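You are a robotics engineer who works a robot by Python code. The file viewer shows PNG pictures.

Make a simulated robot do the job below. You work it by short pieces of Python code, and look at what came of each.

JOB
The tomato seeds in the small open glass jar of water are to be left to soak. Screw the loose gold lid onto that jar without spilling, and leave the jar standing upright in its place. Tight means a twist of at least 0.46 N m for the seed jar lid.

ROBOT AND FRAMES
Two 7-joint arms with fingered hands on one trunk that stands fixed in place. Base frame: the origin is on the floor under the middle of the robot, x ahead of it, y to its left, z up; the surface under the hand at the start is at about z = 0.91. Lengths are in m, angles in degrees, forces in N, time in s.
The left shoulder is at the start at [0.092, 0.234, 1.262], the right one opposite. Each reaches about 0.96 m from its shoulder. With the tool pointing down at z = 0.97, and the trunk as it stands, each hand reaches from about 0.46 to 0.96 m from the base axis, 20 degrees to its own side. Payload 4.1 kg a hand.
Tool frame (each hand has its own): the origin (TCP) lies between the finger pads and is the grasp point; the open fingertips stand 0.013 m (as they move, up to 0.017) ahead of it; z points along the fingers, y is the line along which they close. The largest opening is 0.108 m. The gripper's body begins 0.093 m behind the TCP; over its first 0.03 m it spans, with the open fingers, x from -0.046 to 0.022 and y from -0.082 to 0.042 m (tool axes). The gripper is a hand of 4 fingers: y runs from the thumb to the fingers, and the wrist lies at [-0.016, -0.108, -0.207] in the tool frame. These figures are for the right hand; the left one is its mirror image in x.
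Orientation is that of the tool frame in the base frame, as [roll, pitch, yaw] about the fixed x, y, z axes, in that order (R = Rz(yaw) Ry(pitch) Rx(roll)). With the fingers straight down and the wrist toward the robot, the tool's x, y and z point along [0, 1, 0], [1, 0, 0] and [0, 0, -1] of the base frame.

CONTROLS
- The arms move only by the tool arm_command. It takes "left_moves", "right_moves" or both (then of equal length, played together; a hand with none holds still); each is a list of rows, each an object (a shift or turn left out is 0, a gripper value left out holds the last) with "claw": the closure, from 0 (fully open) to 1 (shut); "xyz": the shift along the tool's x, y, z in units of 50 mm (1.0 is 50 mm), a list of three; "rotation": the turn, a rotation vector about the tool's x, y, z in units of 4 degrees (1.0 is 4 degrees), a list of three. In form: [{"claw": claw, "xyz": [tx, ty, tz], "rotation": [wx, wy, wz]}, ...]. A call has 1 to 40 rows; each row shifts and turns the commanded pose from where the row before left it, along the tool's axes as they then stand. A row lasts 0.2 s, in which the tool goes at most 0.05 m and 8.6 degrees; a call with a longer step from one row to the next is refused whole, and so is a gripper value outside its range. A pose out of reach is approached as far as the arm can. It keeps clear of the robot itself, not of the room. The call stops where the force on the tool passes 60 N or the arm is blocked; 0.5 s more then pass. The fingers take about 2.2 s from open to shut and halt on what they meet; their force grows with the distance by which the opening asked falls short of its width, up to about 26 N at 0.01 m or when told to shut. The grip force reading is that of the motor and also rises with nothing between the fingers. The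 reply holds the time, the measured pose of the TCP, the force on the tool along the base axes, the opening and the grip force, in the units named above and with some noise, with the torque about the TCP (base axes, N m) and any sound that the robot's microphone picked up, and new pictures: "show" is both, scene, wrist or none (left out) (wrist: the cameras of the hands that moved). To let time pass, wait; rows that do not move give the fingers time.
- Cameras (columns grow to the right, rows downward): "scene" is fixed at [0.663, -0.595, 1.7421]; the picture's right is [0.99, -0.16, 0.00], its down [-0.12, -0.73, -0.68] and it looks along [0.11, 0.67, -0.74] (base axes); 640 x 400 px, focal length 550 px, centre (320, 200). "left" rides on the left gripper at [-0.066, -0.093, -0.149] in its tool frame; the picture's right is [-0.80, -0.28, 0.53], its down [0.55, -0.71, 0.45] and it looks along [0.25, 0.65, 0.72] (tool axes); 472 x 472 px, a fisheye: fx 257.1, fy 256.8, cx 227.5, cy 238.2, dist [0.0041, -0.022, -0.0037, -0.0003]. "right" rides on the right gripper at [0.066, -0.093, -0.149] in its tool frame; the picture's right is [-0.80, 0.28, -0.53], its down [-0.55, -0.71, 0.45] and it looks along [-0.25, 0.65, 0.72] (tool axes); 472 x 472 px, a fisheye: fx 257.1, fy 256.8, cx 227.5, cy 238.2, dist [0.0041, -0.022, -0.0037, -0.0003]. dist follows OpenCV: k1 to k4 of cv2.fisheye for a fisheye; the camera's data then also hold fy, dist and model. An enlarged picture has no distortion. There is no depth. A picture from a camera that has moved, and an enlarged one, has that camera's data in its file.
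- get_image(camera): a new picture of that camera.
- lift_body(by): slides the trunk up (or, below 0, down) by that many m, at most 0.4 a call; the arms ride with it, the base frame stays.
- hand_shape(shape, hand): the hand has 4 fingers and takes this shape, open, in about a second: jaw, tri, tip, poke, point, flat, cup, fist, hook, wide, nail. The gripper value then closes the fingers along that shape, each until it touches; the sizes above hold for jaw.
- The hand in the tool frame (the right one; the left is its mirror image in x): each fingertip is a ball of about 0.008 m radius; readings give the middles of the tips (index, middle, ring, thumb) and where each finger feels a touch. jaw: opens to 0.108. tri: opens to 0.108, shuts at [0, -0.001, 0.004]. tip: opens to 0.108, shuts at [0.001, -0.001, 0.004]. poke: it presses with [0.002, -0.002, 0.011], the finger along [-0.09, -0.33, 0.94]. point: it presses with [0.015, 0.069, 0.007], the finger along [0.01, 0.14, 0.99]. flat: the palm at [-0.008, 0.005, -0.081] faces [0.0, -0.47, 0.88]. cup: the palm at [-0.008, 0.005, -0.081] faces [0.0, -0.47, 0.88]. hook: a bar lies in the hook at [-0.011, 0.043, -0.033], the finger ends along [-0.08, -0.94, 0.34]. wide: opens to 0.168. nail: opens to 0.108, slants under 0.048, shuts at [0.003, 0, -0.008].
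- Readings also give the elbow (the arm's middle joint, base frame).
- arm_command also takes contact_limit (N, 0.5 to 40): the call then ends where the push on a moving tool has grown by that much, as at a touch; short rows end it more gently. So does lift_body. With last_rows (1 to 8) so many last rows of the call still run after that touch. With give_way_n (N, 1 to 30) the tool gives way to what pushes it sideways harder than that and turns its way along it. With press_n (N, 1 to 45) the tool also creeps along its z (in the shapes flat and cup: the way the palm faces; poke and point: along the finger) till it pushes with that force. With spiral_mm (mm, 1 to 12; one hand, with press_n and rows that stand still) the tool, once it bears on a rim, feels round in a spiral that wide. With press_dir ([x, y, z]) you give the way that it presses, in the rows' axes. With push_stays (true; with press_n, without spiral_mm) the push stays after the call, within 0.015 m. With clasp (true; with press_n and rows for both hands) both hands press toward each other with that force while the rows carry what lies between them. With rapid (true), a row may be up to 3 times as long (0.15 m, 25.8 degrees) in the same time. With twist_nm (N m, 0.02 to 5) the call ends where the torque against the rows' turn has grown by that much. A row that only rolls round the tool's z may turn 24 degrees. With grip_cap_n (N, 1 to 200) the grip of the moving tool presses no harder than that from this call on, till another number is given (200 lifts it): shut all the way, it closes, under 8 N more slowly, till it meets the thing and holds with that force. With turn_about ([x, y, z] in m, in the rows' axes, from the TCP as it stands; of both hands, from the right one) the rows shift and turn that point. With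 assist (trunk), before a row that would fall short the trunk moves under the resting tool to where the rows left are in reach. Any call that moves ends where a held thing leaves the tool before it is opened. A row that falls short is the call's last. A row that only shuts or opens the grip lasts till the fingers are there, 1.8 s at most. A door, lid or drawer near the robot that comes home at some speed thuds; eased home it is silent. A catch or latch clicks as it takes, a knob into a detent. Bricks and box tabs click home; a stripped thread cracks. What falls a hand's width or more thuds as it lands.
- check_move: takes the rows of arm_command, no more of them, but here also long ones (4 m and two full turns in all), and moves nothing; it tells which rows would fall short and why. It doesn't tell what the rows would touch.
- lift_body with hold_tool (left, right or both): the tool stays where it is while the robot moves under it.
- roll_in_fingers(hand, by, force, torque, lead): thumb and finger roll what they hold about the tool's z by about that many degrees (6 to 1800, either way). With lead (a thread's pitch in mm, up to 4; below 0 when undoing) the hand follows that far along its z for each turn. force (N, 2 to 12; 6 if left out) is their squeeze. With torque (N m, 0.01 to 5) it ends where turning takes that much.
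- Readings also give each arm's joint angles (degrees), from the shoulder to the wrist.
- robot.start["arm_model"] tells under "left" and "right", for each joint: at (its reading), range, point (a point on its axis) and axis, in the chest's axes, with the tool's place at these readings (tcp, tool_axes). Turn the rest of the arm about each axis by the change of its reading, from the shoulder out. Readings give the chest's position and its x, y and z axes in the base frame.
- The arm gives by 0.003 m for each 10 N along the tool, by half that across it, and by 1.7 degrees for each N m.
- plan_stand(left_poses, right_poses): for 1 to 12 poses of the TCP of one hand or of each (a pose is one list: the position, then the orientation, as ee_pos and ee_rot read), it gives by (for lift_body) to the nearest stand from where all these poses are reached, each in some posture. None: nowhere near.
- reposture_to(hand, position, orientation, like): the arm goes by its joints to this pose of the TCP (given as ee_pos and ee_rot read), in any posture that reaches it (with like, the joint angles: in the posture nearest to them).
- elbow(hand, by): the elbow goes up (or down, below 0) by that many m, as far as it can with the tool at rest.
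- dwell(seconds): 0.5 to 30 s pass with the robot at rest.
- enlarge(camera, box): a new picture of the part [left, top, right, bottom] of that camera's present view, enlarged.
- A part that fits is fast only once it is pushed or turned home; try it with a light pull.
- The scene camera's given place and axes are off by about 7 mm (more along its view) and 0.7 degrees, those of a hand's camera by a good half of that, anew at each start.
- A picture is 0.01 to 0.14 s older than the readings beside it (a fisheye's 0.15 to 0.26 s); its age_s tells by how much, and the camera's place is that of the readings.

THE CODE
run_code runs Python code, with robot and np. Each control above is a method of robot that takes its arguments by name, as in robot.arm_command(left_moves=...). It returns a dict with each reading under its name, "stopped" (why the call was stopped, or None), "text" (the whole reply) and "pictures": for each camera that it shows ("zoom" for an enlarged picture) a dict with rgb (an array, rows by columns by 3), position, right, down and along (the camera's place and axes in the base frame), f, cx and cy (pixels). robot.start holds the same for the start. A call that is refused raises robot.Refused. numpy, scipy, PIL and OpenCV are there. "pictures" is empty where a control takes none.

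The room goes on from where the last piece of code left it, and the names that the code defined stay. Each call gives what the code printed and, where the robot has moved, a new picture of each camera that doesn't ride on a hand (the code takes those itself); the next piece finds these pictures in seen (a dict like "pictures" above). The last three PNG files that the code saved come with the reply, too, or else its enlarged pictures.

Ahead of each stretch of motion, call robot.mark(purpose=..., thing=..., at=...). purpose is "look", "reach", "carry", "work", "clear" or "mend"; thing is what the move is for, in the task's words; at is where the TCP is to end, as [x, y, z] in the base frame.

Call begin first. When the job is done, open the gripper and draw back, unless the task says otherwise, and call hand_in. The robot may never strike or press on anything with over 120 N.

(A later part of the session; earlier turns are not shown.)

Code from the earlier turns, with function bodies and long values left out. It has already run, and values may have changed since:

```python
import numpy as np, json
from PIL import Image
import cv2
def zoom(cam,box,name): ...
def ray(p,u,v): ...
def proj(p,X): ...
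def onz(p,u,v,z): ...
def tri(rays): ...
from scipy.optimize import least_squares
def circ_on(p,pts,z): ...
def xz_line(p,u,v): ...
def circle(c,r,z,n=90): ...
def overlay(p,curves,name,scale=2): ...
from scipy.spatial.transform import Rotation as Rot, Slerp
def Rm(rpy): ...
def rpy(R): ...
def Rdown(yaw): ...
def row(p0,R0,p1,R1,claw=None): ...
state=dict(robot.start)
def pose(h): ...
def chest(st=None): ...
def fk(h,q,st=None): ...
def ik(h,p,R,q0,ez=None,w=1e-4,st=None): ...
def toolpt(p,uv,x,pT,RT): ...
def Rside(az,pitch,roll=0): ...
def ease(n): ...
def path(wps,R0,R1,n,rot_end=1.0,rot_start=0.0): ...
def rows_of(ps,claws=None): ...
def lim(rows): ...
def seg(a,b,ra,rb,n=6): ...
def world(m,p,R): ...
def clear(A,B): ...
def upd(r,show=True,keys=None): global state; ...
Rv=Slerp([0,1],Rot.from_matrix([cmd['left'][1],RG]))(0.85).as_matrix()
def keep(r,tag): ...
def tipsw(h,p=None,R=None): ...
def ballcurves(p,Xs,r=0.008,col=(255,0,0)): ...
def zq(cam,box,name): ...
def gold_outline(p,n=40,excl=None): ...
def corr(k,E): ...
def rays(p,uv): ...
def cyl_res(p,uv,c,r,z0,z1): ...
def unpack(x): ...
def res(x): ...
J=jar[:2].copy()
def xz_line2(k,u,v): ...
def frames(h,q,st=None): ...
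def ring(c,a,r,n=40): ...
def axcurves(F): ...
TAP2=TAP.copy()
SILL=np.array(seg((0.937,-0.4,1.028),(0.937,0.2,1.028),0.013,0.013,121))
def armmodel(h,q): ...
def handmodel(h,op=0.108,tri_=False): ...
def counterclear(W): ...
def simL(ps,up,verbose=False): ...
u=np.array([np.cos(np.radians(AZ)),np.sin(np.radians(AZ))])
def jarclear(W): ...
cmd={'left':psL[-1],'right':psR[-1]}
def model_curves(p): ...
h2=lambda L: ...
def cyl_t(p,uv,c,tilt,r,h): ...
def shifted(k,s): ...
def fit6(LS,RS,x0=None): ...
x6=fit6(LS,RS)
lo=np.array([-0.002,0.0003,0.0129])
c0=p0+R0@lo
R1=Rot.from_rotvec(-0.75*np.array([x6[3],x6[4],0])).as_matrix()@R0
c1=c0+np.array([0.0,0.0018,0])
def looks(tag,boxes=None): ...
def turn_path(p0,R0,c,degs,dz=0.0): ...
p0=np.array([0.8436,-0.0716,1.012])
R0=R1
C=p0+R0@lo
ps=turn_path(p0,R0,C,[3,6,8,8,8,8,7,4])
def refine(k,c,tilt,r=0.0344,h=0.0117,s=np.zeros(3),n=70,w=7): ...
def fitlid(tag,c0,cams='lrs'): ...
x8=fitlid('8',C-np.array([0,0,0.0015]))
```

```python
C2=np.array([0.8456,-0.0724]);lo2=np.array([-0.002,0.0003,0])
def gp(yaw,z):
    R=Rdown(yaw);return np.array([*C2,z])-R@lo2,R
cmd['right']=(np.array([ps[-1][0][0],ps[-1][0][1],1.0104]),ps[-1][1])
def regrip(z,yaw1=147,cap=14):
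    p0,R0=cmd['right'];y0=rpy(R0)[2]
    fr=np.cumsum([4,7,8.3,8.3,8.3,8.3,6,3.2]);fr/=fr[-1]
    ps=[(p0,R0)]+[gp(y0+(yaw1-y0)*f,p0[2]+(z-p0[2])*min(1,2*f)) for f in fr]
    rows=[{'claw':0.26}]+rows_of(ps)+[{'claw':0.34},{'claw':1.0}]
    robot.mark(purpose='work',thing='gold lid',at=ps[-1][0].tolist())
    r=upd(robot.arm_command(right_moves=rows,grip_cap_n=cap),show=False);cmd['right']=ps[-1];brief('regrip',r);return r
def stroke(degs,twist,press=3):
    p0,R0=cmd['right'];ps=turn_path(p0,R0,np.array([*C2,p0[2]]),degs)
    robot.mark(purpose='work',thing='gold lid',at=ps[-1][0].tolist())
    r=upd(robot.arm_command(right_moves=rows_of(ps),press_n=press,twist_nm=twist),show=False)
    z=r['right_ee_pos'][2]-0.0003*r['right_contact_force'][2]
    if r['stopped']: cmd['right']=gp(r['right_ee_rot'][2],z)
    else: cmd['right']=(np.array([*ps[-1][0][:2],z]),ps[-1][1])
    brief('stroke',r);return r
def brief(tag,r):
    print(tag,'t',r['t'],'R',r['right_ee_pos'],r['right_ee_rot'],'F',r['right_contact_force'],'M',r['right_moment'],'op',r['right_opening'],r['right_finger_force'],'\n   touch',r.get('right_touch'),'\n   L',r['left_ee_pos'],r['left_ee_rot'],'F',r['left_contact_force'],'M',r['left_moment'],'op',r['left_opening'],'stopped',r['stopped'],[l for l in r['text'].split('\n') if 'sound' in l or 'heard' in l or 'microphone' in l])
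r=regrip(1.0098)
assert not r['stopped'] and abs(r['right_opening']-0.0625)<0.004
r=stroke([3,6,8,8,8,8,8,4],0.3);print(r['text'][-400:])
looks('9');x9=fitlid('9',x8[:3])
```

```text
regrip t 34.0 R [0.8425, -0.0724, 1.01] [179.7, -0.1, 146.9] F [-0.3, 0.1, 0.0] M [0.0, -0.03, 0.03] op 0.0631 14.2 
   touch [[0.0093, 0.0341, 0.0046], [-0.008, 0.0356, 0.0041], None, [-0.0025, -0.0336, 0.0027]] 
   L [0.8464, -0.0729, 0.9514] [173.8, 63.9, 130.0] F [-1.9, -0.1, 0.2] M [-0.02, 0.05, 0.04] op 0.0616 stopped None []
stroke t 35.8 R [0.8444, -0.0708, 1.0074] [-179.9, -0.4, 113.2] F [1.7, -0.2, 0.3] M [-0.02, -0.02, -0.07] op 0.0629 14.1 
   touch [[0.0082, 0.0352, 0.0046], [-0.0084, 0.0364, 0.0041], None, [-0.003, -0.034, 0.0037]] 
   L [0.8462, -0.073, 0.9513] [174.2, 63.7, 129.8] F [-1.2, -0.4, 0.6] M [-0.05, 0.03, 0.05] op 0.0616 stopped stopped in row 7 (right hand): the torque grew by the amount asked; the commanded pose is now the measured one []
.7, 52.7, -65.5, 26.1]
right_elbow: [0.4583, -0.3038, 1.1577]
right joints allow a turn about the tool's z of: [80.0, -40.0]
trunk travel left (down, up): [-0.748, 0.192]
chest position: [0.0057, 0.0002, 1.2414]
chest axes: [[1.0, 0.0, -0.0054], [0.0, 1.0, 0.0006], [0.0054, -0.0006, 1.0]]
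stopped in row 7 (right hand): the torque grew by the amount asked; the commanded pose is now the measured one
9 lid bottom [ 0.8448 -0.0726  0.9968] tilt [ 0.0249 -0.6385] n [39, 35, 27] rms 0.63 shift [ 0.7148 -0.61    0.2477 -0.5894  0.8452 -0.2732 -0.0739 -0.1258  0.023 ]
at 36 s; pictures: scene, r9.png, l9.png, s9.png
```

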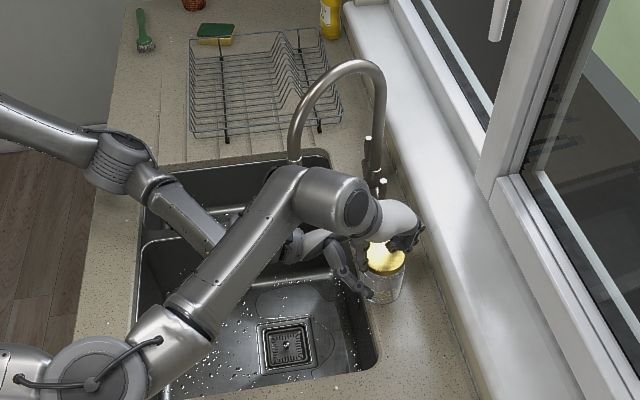

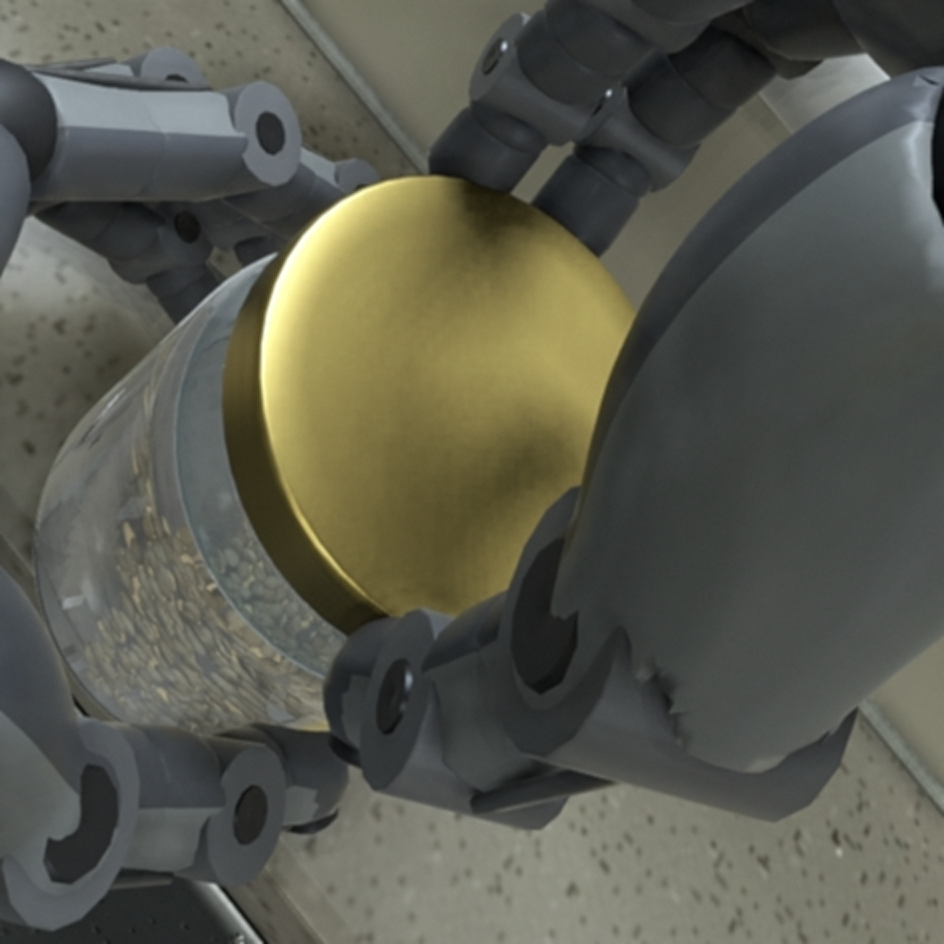

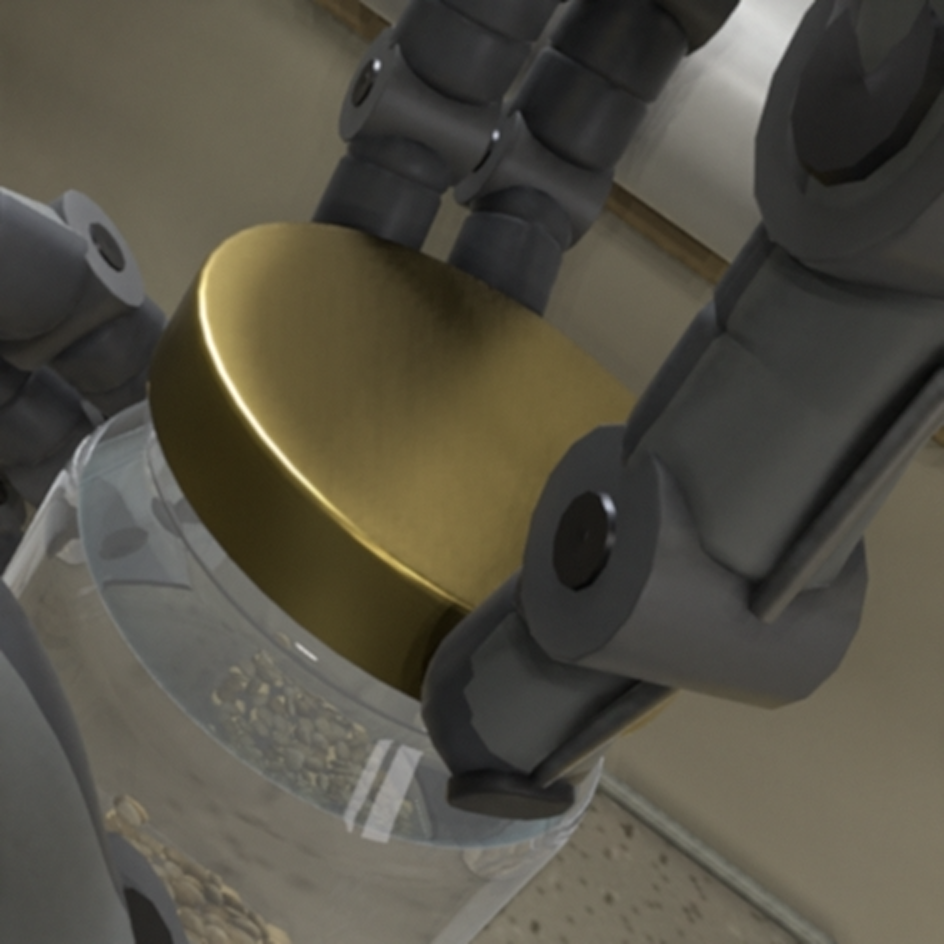

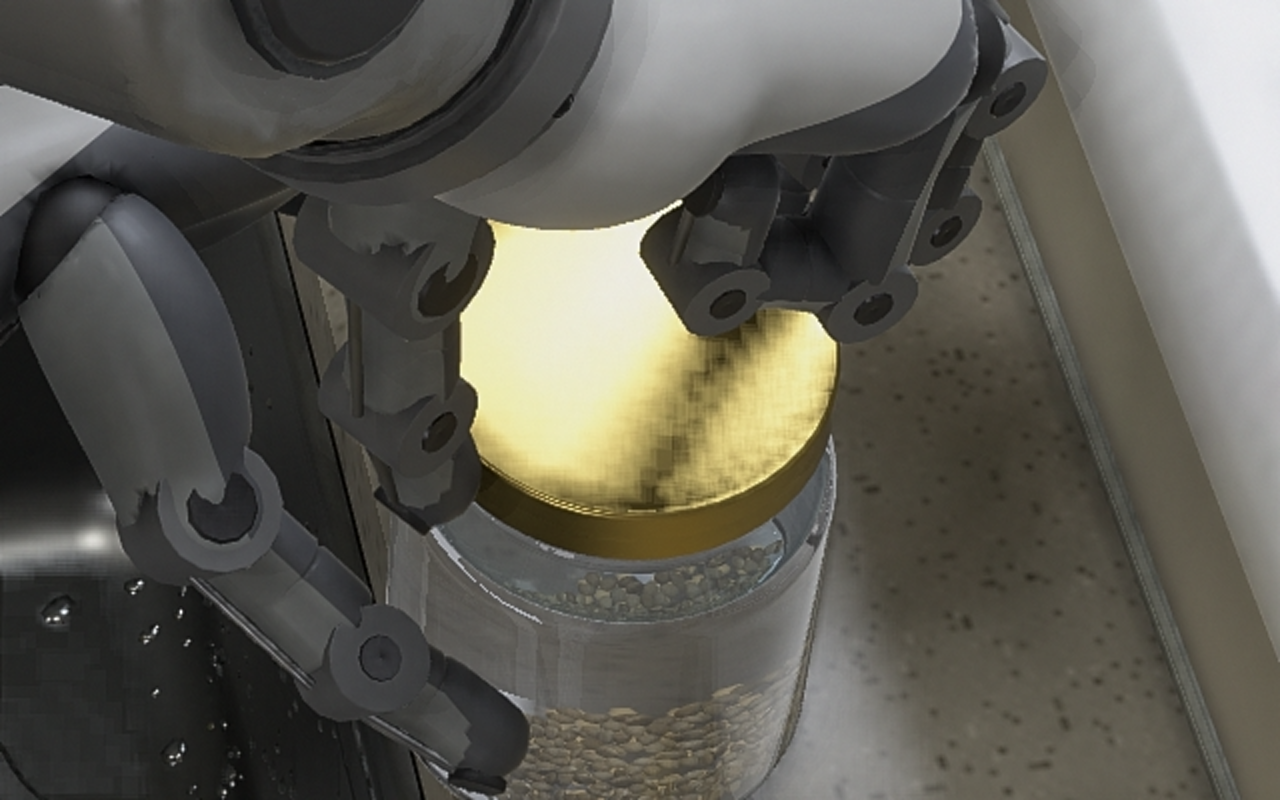

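```python
p0,R0=cmd['right'];ps=turn_path(p0,R0,np.array([*C2,p0[2]]),[1.5]*12)
robot.mark(purpose='work',thing='gold lid',at=ps[-1][0].tolist())
r=upd(robot.arm_command(right_moves=[{'claw':1.0}]+rows_of(ps),grip_cap_n=200,press_n=3,twist_nm=0.65))
looks('10');x10=fitlid('10',x9[:3])
```

```text
t: 39.4
left_ee_pos: [0.8443, -0.0742, 0.952]
left_ee_rot: [174.5, 63.6, 128.4]
left_contact_force: [0.0, 1.8, 0.4]
left_moment: [0.05, 0.07, -0.41]
left_opening: 0.0621
left_finger_force: 26.0
left_shape: jaw
left_fingertips: [[-0.0082, 0.0423, 0.0037], [0.009, 0.0435, 0.0039], [0.0276, 0.0409, 0.0001], [0.0037, -0.0398, 0.0025]]
left_touch: [[-0.0093, 0.0371, 0.0032], [0.0094, 0.0377, 0.0035], [0.026, 0.0347, 0.0012], [0.0044, -0.035, 0.0036]]
left_joint angles: [51.3, 9.8, -56.4, 62.7, -21.0, -48.7, 150.9]
left_elbow: [0.3933, 0.2305, 1.0152]
right_ee_pos: [0.8447, -0.071, 1.0074]
right_ee_rot: [-179.4, -0.1, 101.2]
right_contact_force: [0.1, -1.5, 2.3]
right_moment: [0.0, 0.11, 0.39]
right_opening: 0.0562
right_finger_force: 26.8
right_shape: tri
right_fingertips: [[0.0109, 0.0379, 0.0037], [-0.0093, 0.0398, 0.0039], [-0.027, -0.0037, -0.0705], [-0.0041, -0.0395, 0.0034]]
right_touch: [[0.0101, 0.0343, 0.0045], [-0.0083, 0.035, 0.0044], -, [-0.0027, -0.0343, 0.0036]]
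right_joint angles: [69.9, 24.8, -51.7, 67.1, 44.6, -70.1, 40.1]
right_elbow: [0.4569, -0.2914, 1.1528]
right joints allow a turn about the tool's z of: [60.0, -50.0]
trunk travel left (down, up): [-0.748, 0.192]
chest position: [0.0055, 0.0005, 1.2414]
chest axes: [[1.0, 0.0001, -0.0052], [-0.0001, 1.0, 0.0004], [0.0052, -0.0004, 1.0]]
stopped in row 12 (right hand): the torque grew by the amount asked; the commanded pose is now the measured one
10 lid bottom [ 0.8438 -0.0723  0.9964] tilt [-0.5262 -0.4939] n [37, 37, 34] rms 0.67 shift [ 1.2935 -0.1802 -0.3653 -0.3161  0.047  -0.0062 -0.5617  0.1316  0.3728]
at 39 s; pictures: scene, r10.png, l10.png, s10.png
```

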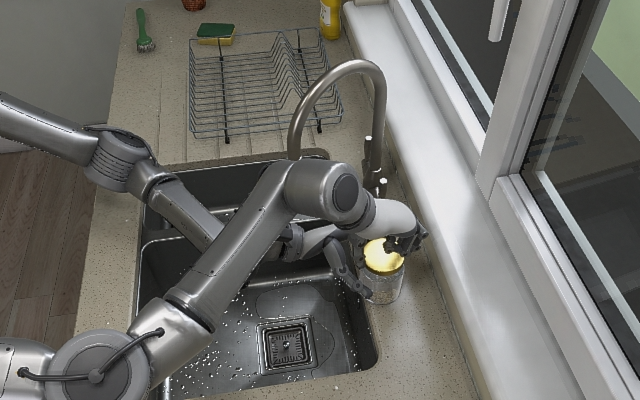

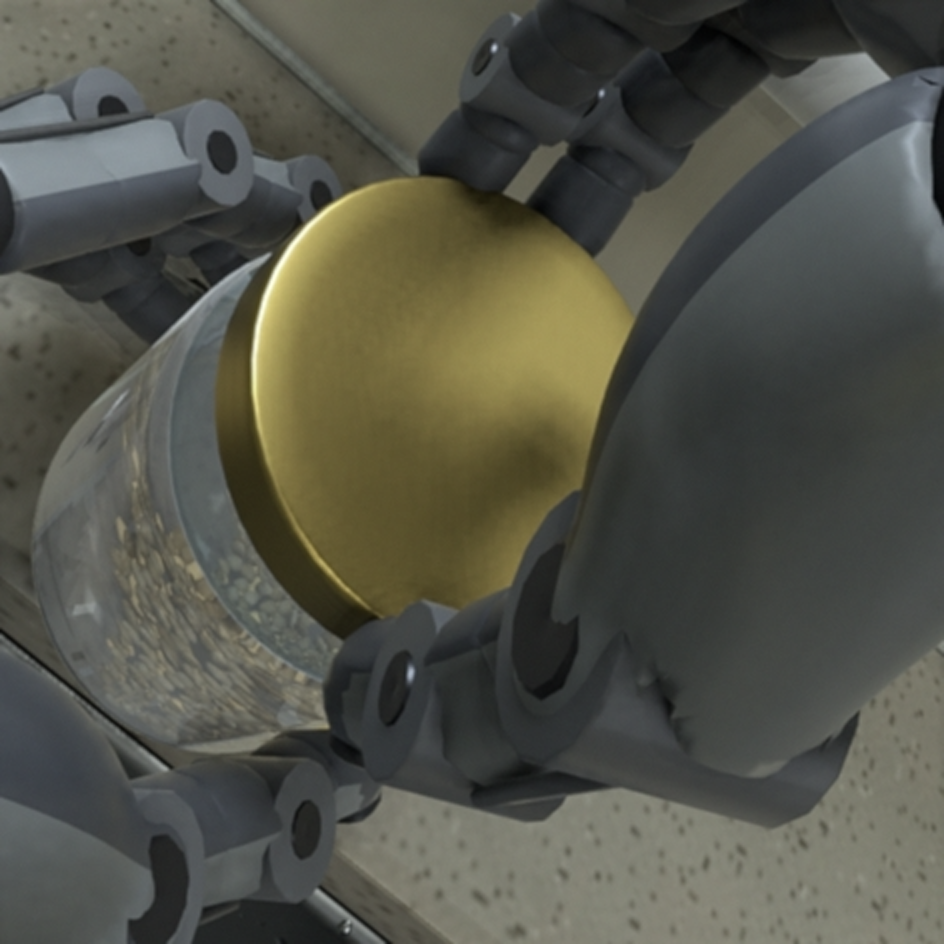

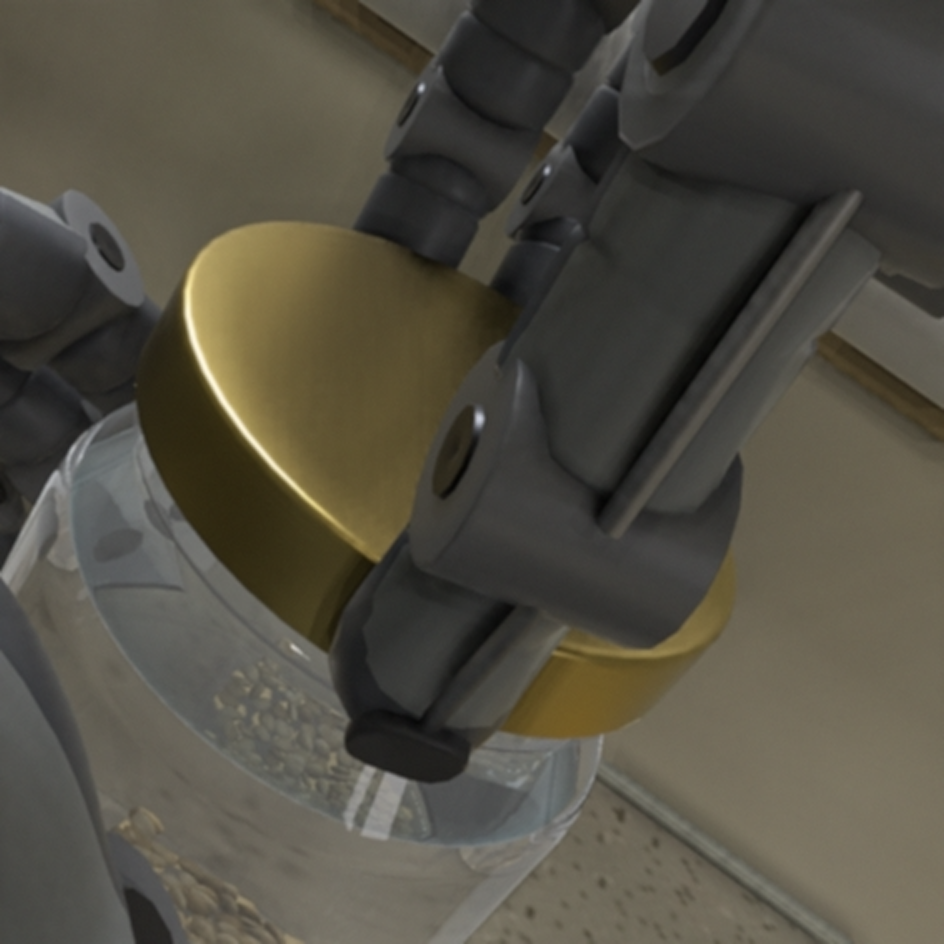

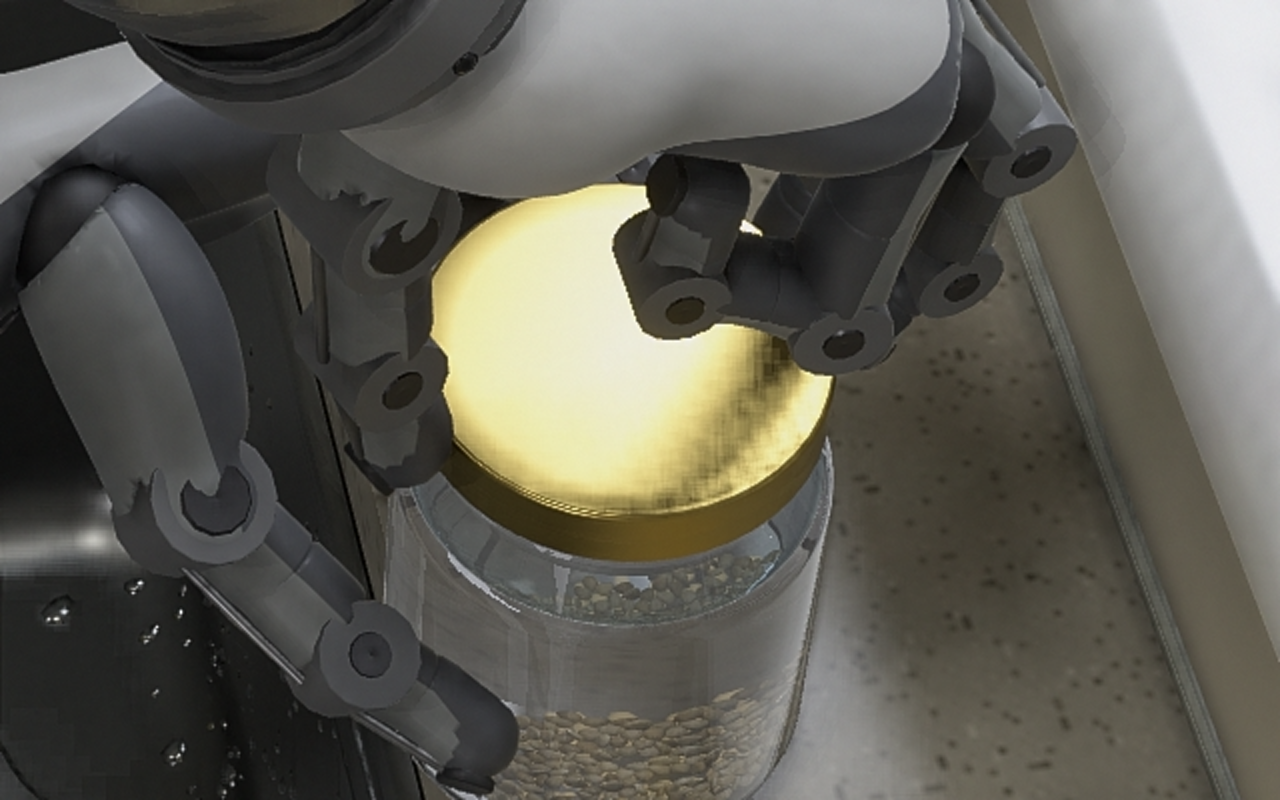

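```python
p0,R0=pose('right');ps=turn_path(p0,R0,np.array([*C2,p0[2]]),[0.75]*3)
robot.mark(purpose='work',thing='gold lid',at=ps[-1][0].tolist())
r=upd(robot.arm_command(right_moves=rows_of(ps)+[{},{}],twist_nm=0.38))
looks('11');x11=fitlid('11',x10[:3])
```

```text
t: 42.1
left_ee_pos: [0.844, -0.0746, 0.952]
left_ee_rot: [174.4, 63.7, 128.0]
left_contact_force: [0.6, 0.5, 0.7]
left_mean force: [-0.72, 1.01, 0.91]
left_moment: [0.03, 0.07, -0.64]
left_opening: 0.0621
left_finger_force: 26.0
left_shape: jaw
left_fingertips: [[-0.0095, 0.042, 0.0041], [0.009, 0.0435, 0.0039], [0.0276, 0.0409, 0.0001], [0.0037, -0.0398, 0.0025]]
left_touch: [[-0.0104, 0.037, 0.0041], [0.009, 0.0382, 0.004], [0.0261, 0.0353, 0.0009], [0.0043, -0.035, 0.0041]]
left_joint angles: [51.3, 9.9, -56.4, 62.7, -20.9, -48.3, 150.8]
left_elbow: [0.3933, 0.2305, 1.0152]
right_ee_pos: [0.844, -0.0705, 1.0087]
right_ee_rot: [-179.1, 0.0, 99.2]
right_contact_force: [-1.2, -1.8, 3.0]
right_mean force: [0.14, -1.08, 1.36]
right_moment: [-0.07, 0.24, 0.67]
right_opening: 0.0559
right_finger_force: 25.5
right_shape: tri
right_fingertips: [[0.0109, 0.0379, 0.0037], [-0.0093, 0.0398, 0.0039], [-0.027, -0.0037, -0.0705], [-0.0038, -0.039, 0.0036]]
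right_touch: [[0.0103, 0.034, 0.0039], [-0.0073, 0.0353, 0.0047], -, [-0.0032, -0.0353, 0.0045]]
right_joint angles: [70.2, 24.3, -51.8, 66.5, 43.8, -71.2, 41.9]
right_elbow: [0.4581, -0.2896, 1.1549]
right joints allow a turn about the tool's z of: [60.0, -50.0]
trunk travel left (down, up): [-0.748, 0.192]
chest position: [0.0069, 0.0008, 1.2405]
chest axes: [[1.0, 0.0, -0.0049], [0.0, 1.0, 0.0004], [0.0049, -0.0004, 1.0]]
11 lid bottom [ 0.8432 -0.0729  0.9967] tilt [-0.1236 -0.3927] n [40, 36, 35] rms 0.64 shift [ 0.5863 -0.6454 -0.0942 -0.0585  0.4609 -0.1589 -0.5001  0.1247  0.259 ]
at 42 s; pictures: scene, r11.png, l11.png, s11.png
```

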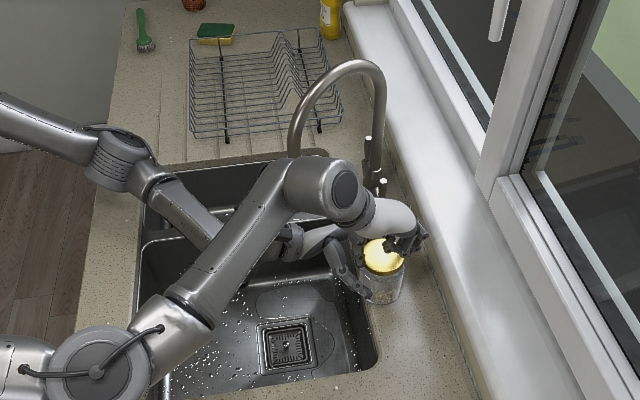

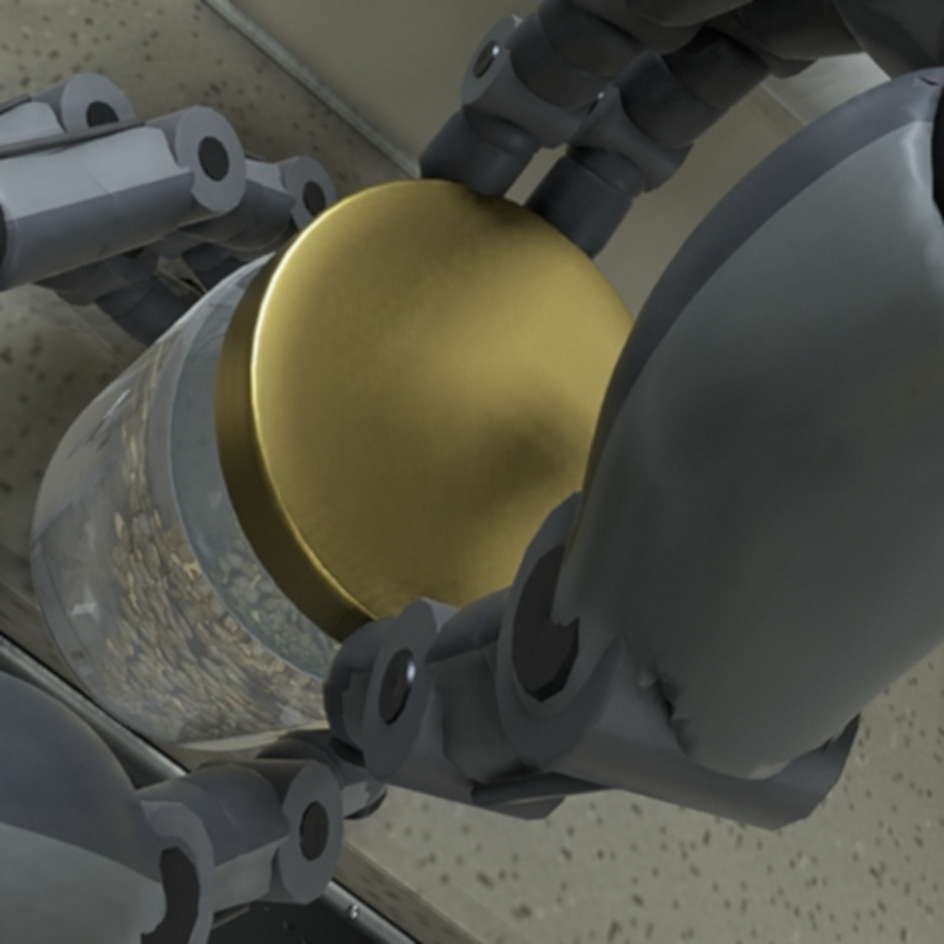

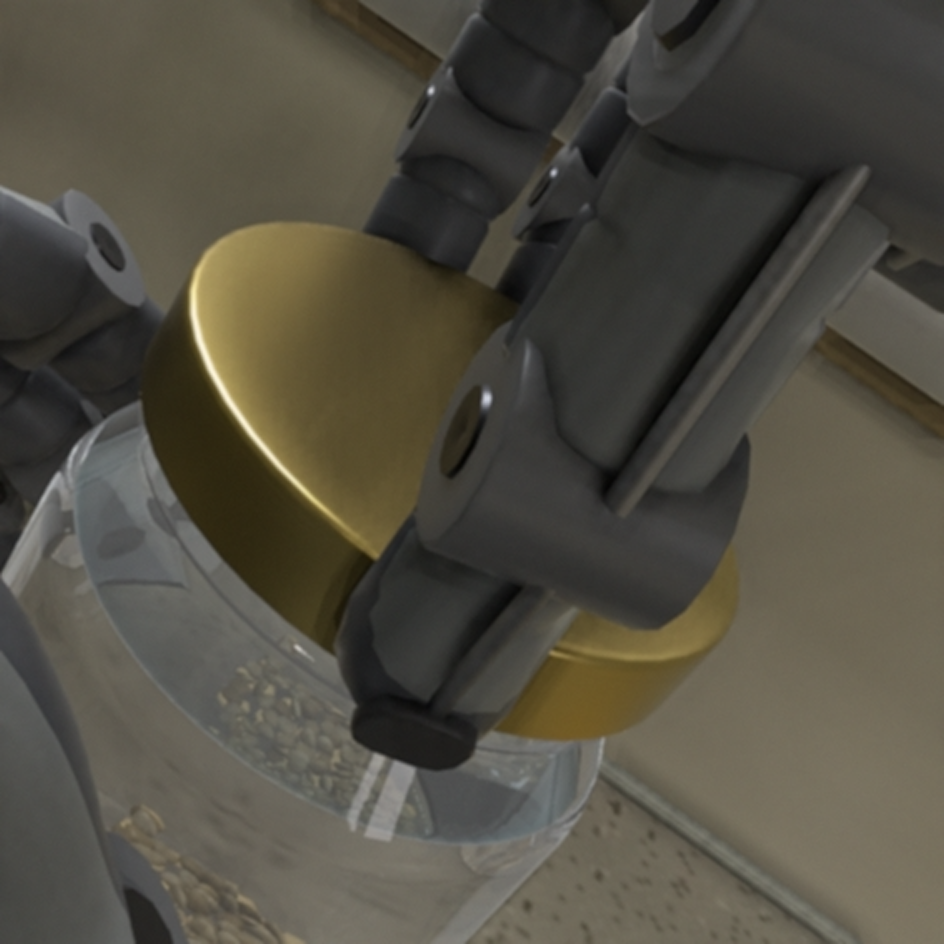

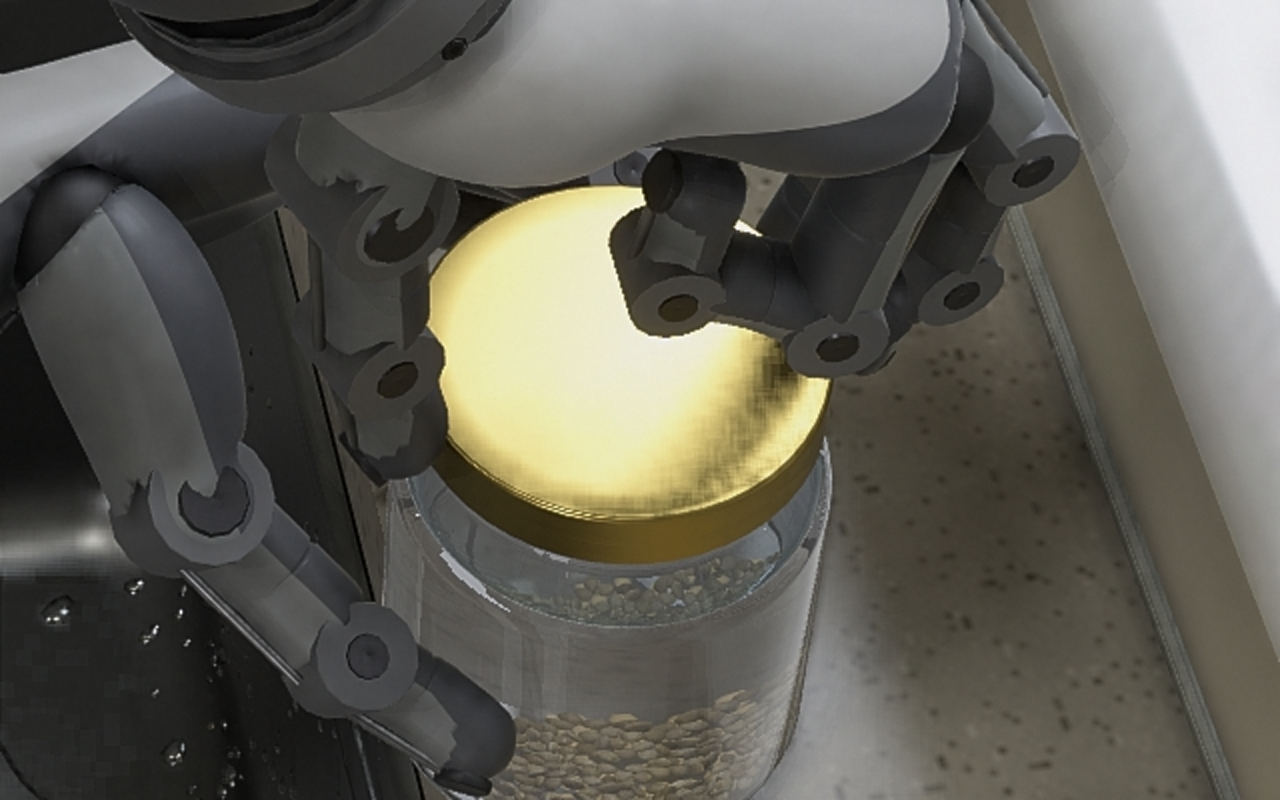

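```python
pR,RR=ps[-1];pL,RL=cmd['left']
NW=6;N=14
psR=path([pR,(0.842,-0.072,1.035),(0.825,-0.10,1.07),(0.77,-0.19,1.11),(0.70,-0.27,1.13)],RR,Rdown(95),NW+N)
psL=[(pL,RL)]*NW+path([pL,(*(J-0.07*u),0.978),(*(J-0.13*u),1.003),(0.705,0.066,1.025)],RL,Rv,N,1.0)
qL=np.array(state['left_joint angles']);q=np.array(state['right_joint angles']);ql=qL.copy();mn=np.ones(6)
for i,(a,b) in enumerate(zip(psL,psR)):
    ql,_,_,_=ik('left',*a,ql,w=1e-3);q,_,_,_=ik('right',*b,q,w=1e-3)
    LW=np.vstack([world(handmodel('left'),*a),armmodel('left',ql)]);RW=np.vstack([world(handmodel('right',0.082 if i<8 else 0.108,True),*b),armmodel('right',q)])
    mn=np.minimum(mn,[counterclear(armmodel('left',ql)),clear(LW,TAP2),clear(RW,TAP2),clear(RW,SILL),clear(LW,RW),jarclear(LW)])
print('elbow-counter, Ltap, Rtap, sill, L-R, L-jar',mn)
rr=[{'claw':0.25}]+rows_of(psR,[0.25]*9+[0.0]*(NW+N-9))
rl=[{}]+rows_of(psL,[1.0]+[0.0]*(NW+N-1))
print(lim(rr[1:]),lim(rl[1:]));c=robot.check_move(left_moves=rl,right_moves=rr);print(c['text'][:80])
assert 'every row is in reach' in c['text'] and mn[0]>0.02 and mn.min()>0.003
robot.mark(purpose='clear',thing='gold lid and seed jar',at=psR[-1][0].tolist())
r=upd(robot.arm_command(left_moves=rl,right_moves=rr))
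for cam,box,name in[('left',[270,235,390,355],'l12'),('scene',[335,235,440,310],'s12')]:
    z=zq(cam,box,name);Image.fromarray(cv2.resize(z['rgb'],None,fx=2,fy=2,interpolation=cv2.INTER_CUBIC)).save(name+'.png')
uv=proj(robot.get_image(camera='right')['pictures']['right'],[*J,0.97])[0];print(uv)
b=[max(0,int(uv[0]-55)),max(0,int(uv[1]-55))];z=zq('right',[b[0],b[1],b[0]+110,b[1]+110],'r12');Image.fromarray(cv2.resize(z['rgb'],None,fx=2,fy=2,interpolation=cv2.INTER_CUBIC)).save('r12.png')
x12=fitlid('12',x9[:3])
```

```text
elbow-counter, Ltap, Rtap, sill, L-R, L-jar [0.0248 0.0413 0.0256 0.0087 0.0193 0.0128]
(np.float64(20.79455082848578), np.float64(0.2664706761664631)) (np.float64(20.42243281274596), np.float64(1.0777191312766523))
every row is in reach
left fingertips at the last pose, as now bent (base frame)
t: 47.8
left_ee_pos: [0.7061, 0.0705, 1.0245]
left_ee_rot: [170.6, 56.1, 118.1]
left_contact_force: [0.7, 0.5, 0.7]
left_moment: [0.02, -0.03, -0.03]
left_opening: 0.1033
left_finger_force: 0.1
left_shape: jaw
left_fingertips: [[-0.008, 0.0612, 0.0025], [0.0106, 0.0619, 0.0038], [0.0272, 0.0617, -0.0005], [0.0066, -0.0614, 0.0022]]
left_joint angles: [39.9, 38.4, -53.4, 113.7, -4.4, -66.2, 131.5]
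left_elbow: [0.3344, 0.4257, 1.0212]
right_ee_pos: [0.6967, -0.2667, 1.1293]
right_ee_rot: [-180.0, 0.1, 94.2]
right_contact_force: [0.1, -0.2, -0.8]
right_moment: [0.03, -0.02, 0.01]
right_opening: 0.1049
right_finger_force: 0.0
right_shape: tri
right_fingertips: [[0.0098, 0.0619, 0.0032], [-0.0094, 0.0618, 0.0044], [-0.0267, -0.0078, -0.0596], [-0.0067, -0.0612, 0.0022]]
right_joint angles: [56.9, 55.6, -33.5, 110.9, 54.9, -91.2, 48.5]
right_elbow: [0.3628, -0.4947, 1.1756]
left joints allow a turn about the tool's z of: [350.0, -90.0]
right joints allow a turn about the tool's z of: [160.0, -140.0]
trunk travel left (down, up): [-0.748, 0.192]
chest position: [0.0054, -0.0003, 1.2422]
chest axes: [[1.0, 0.0, -0.0043], [0.0, 1.0, 0.0004], [0.0043, -0.0004, 1.0]]
[107.3881 170.1005]
12 lid bottom [ 0.8449 -0.0732  0.997 ] tilt [-0.1228  0.3764] n [70, 47, 47] rms 0.54 shift [ 0.0839  0.5799 -0.3421 -0.2014 -0.214  -0.3284  0.1146 -0.3058  0.8234]
at 48 s; pictures: scene, l12.png, s12.png, r12.png
```

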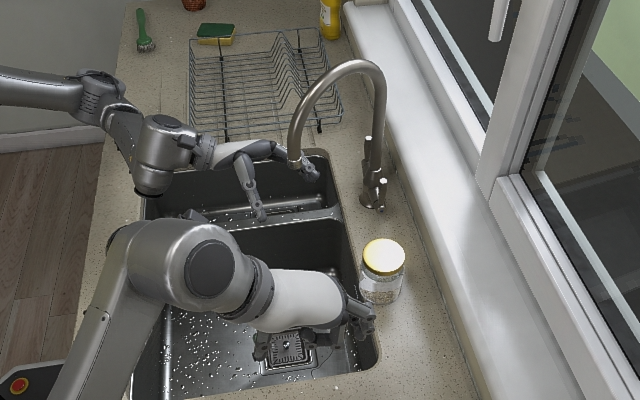

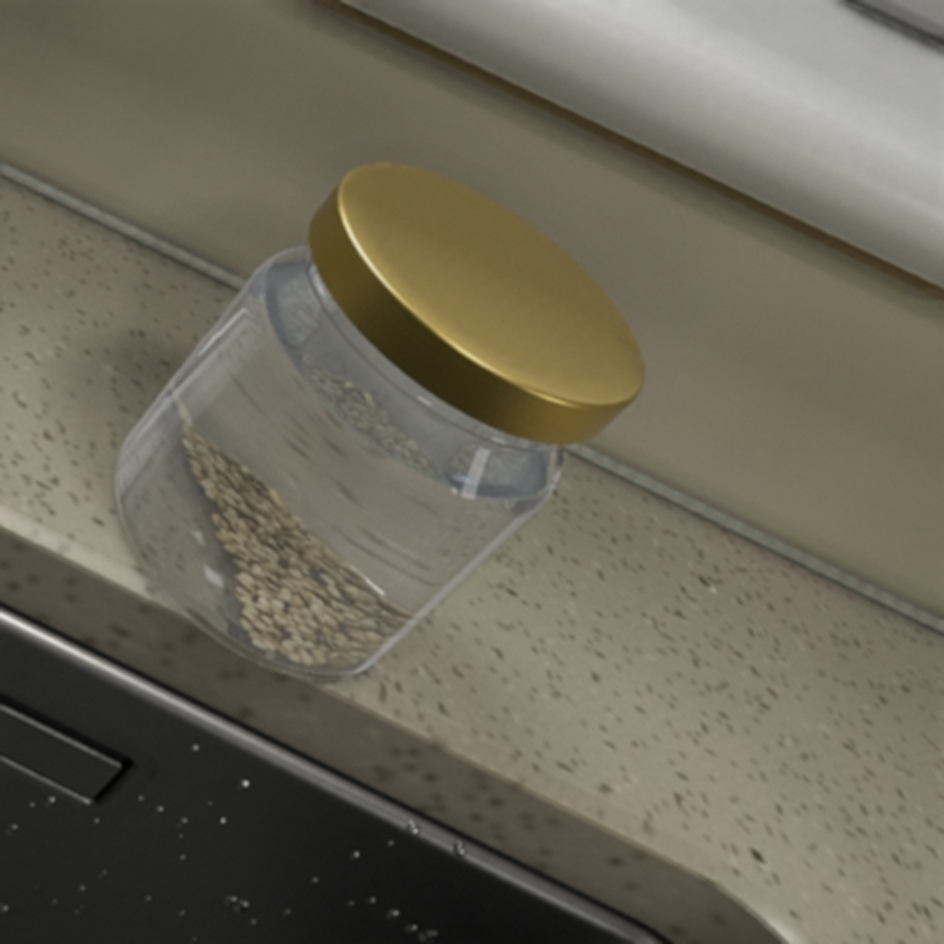

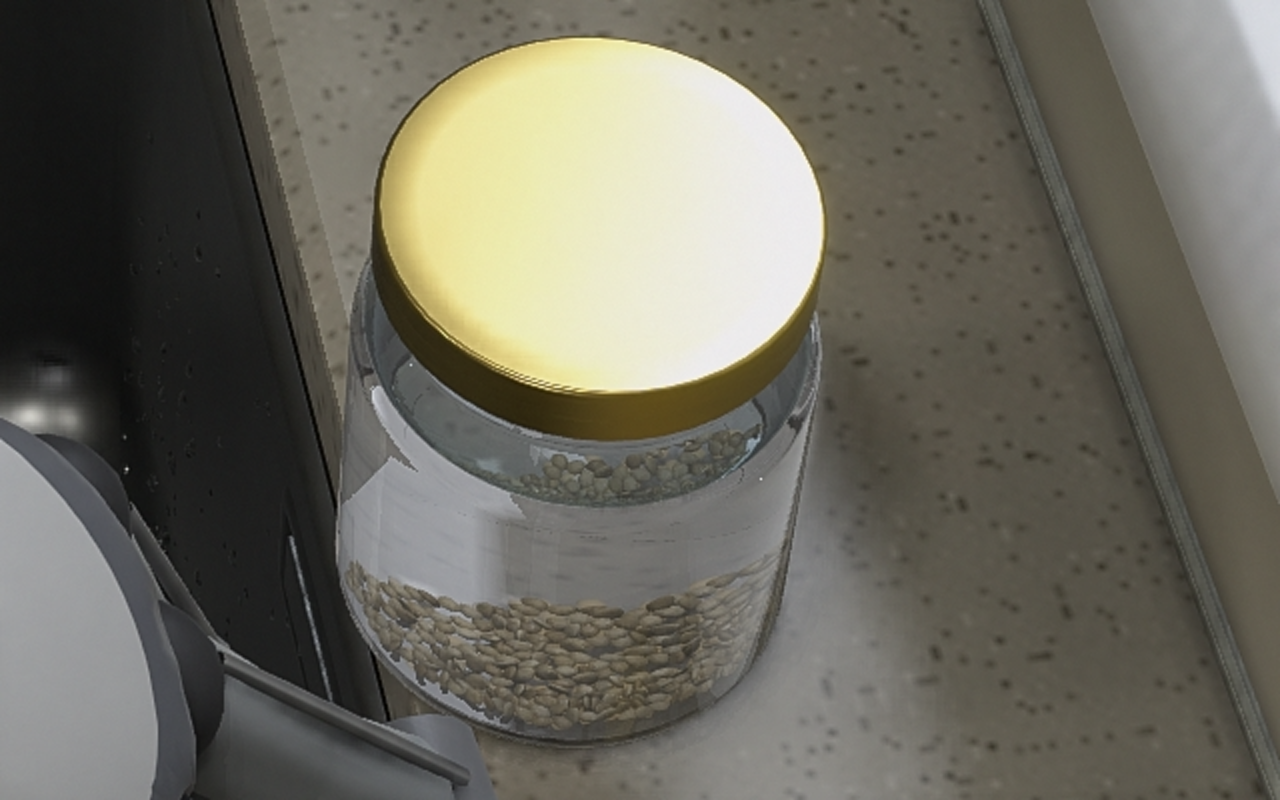

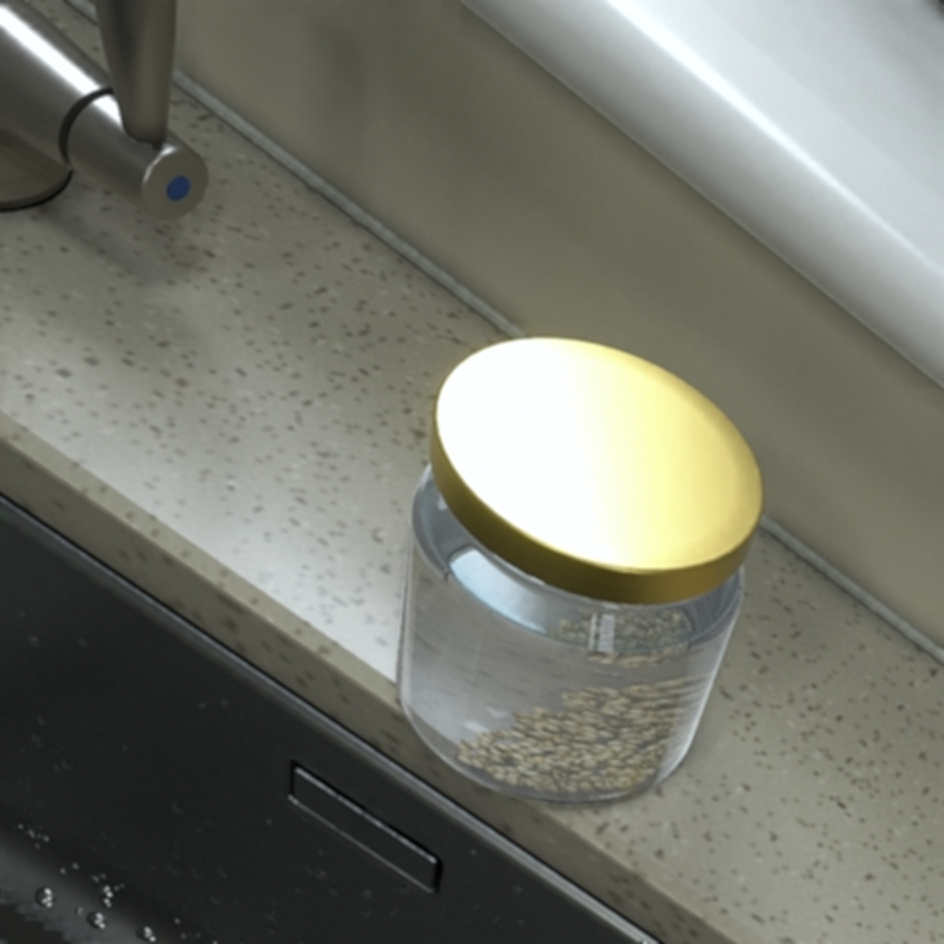

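Request:
hand_in()

```text
Handed in.
```

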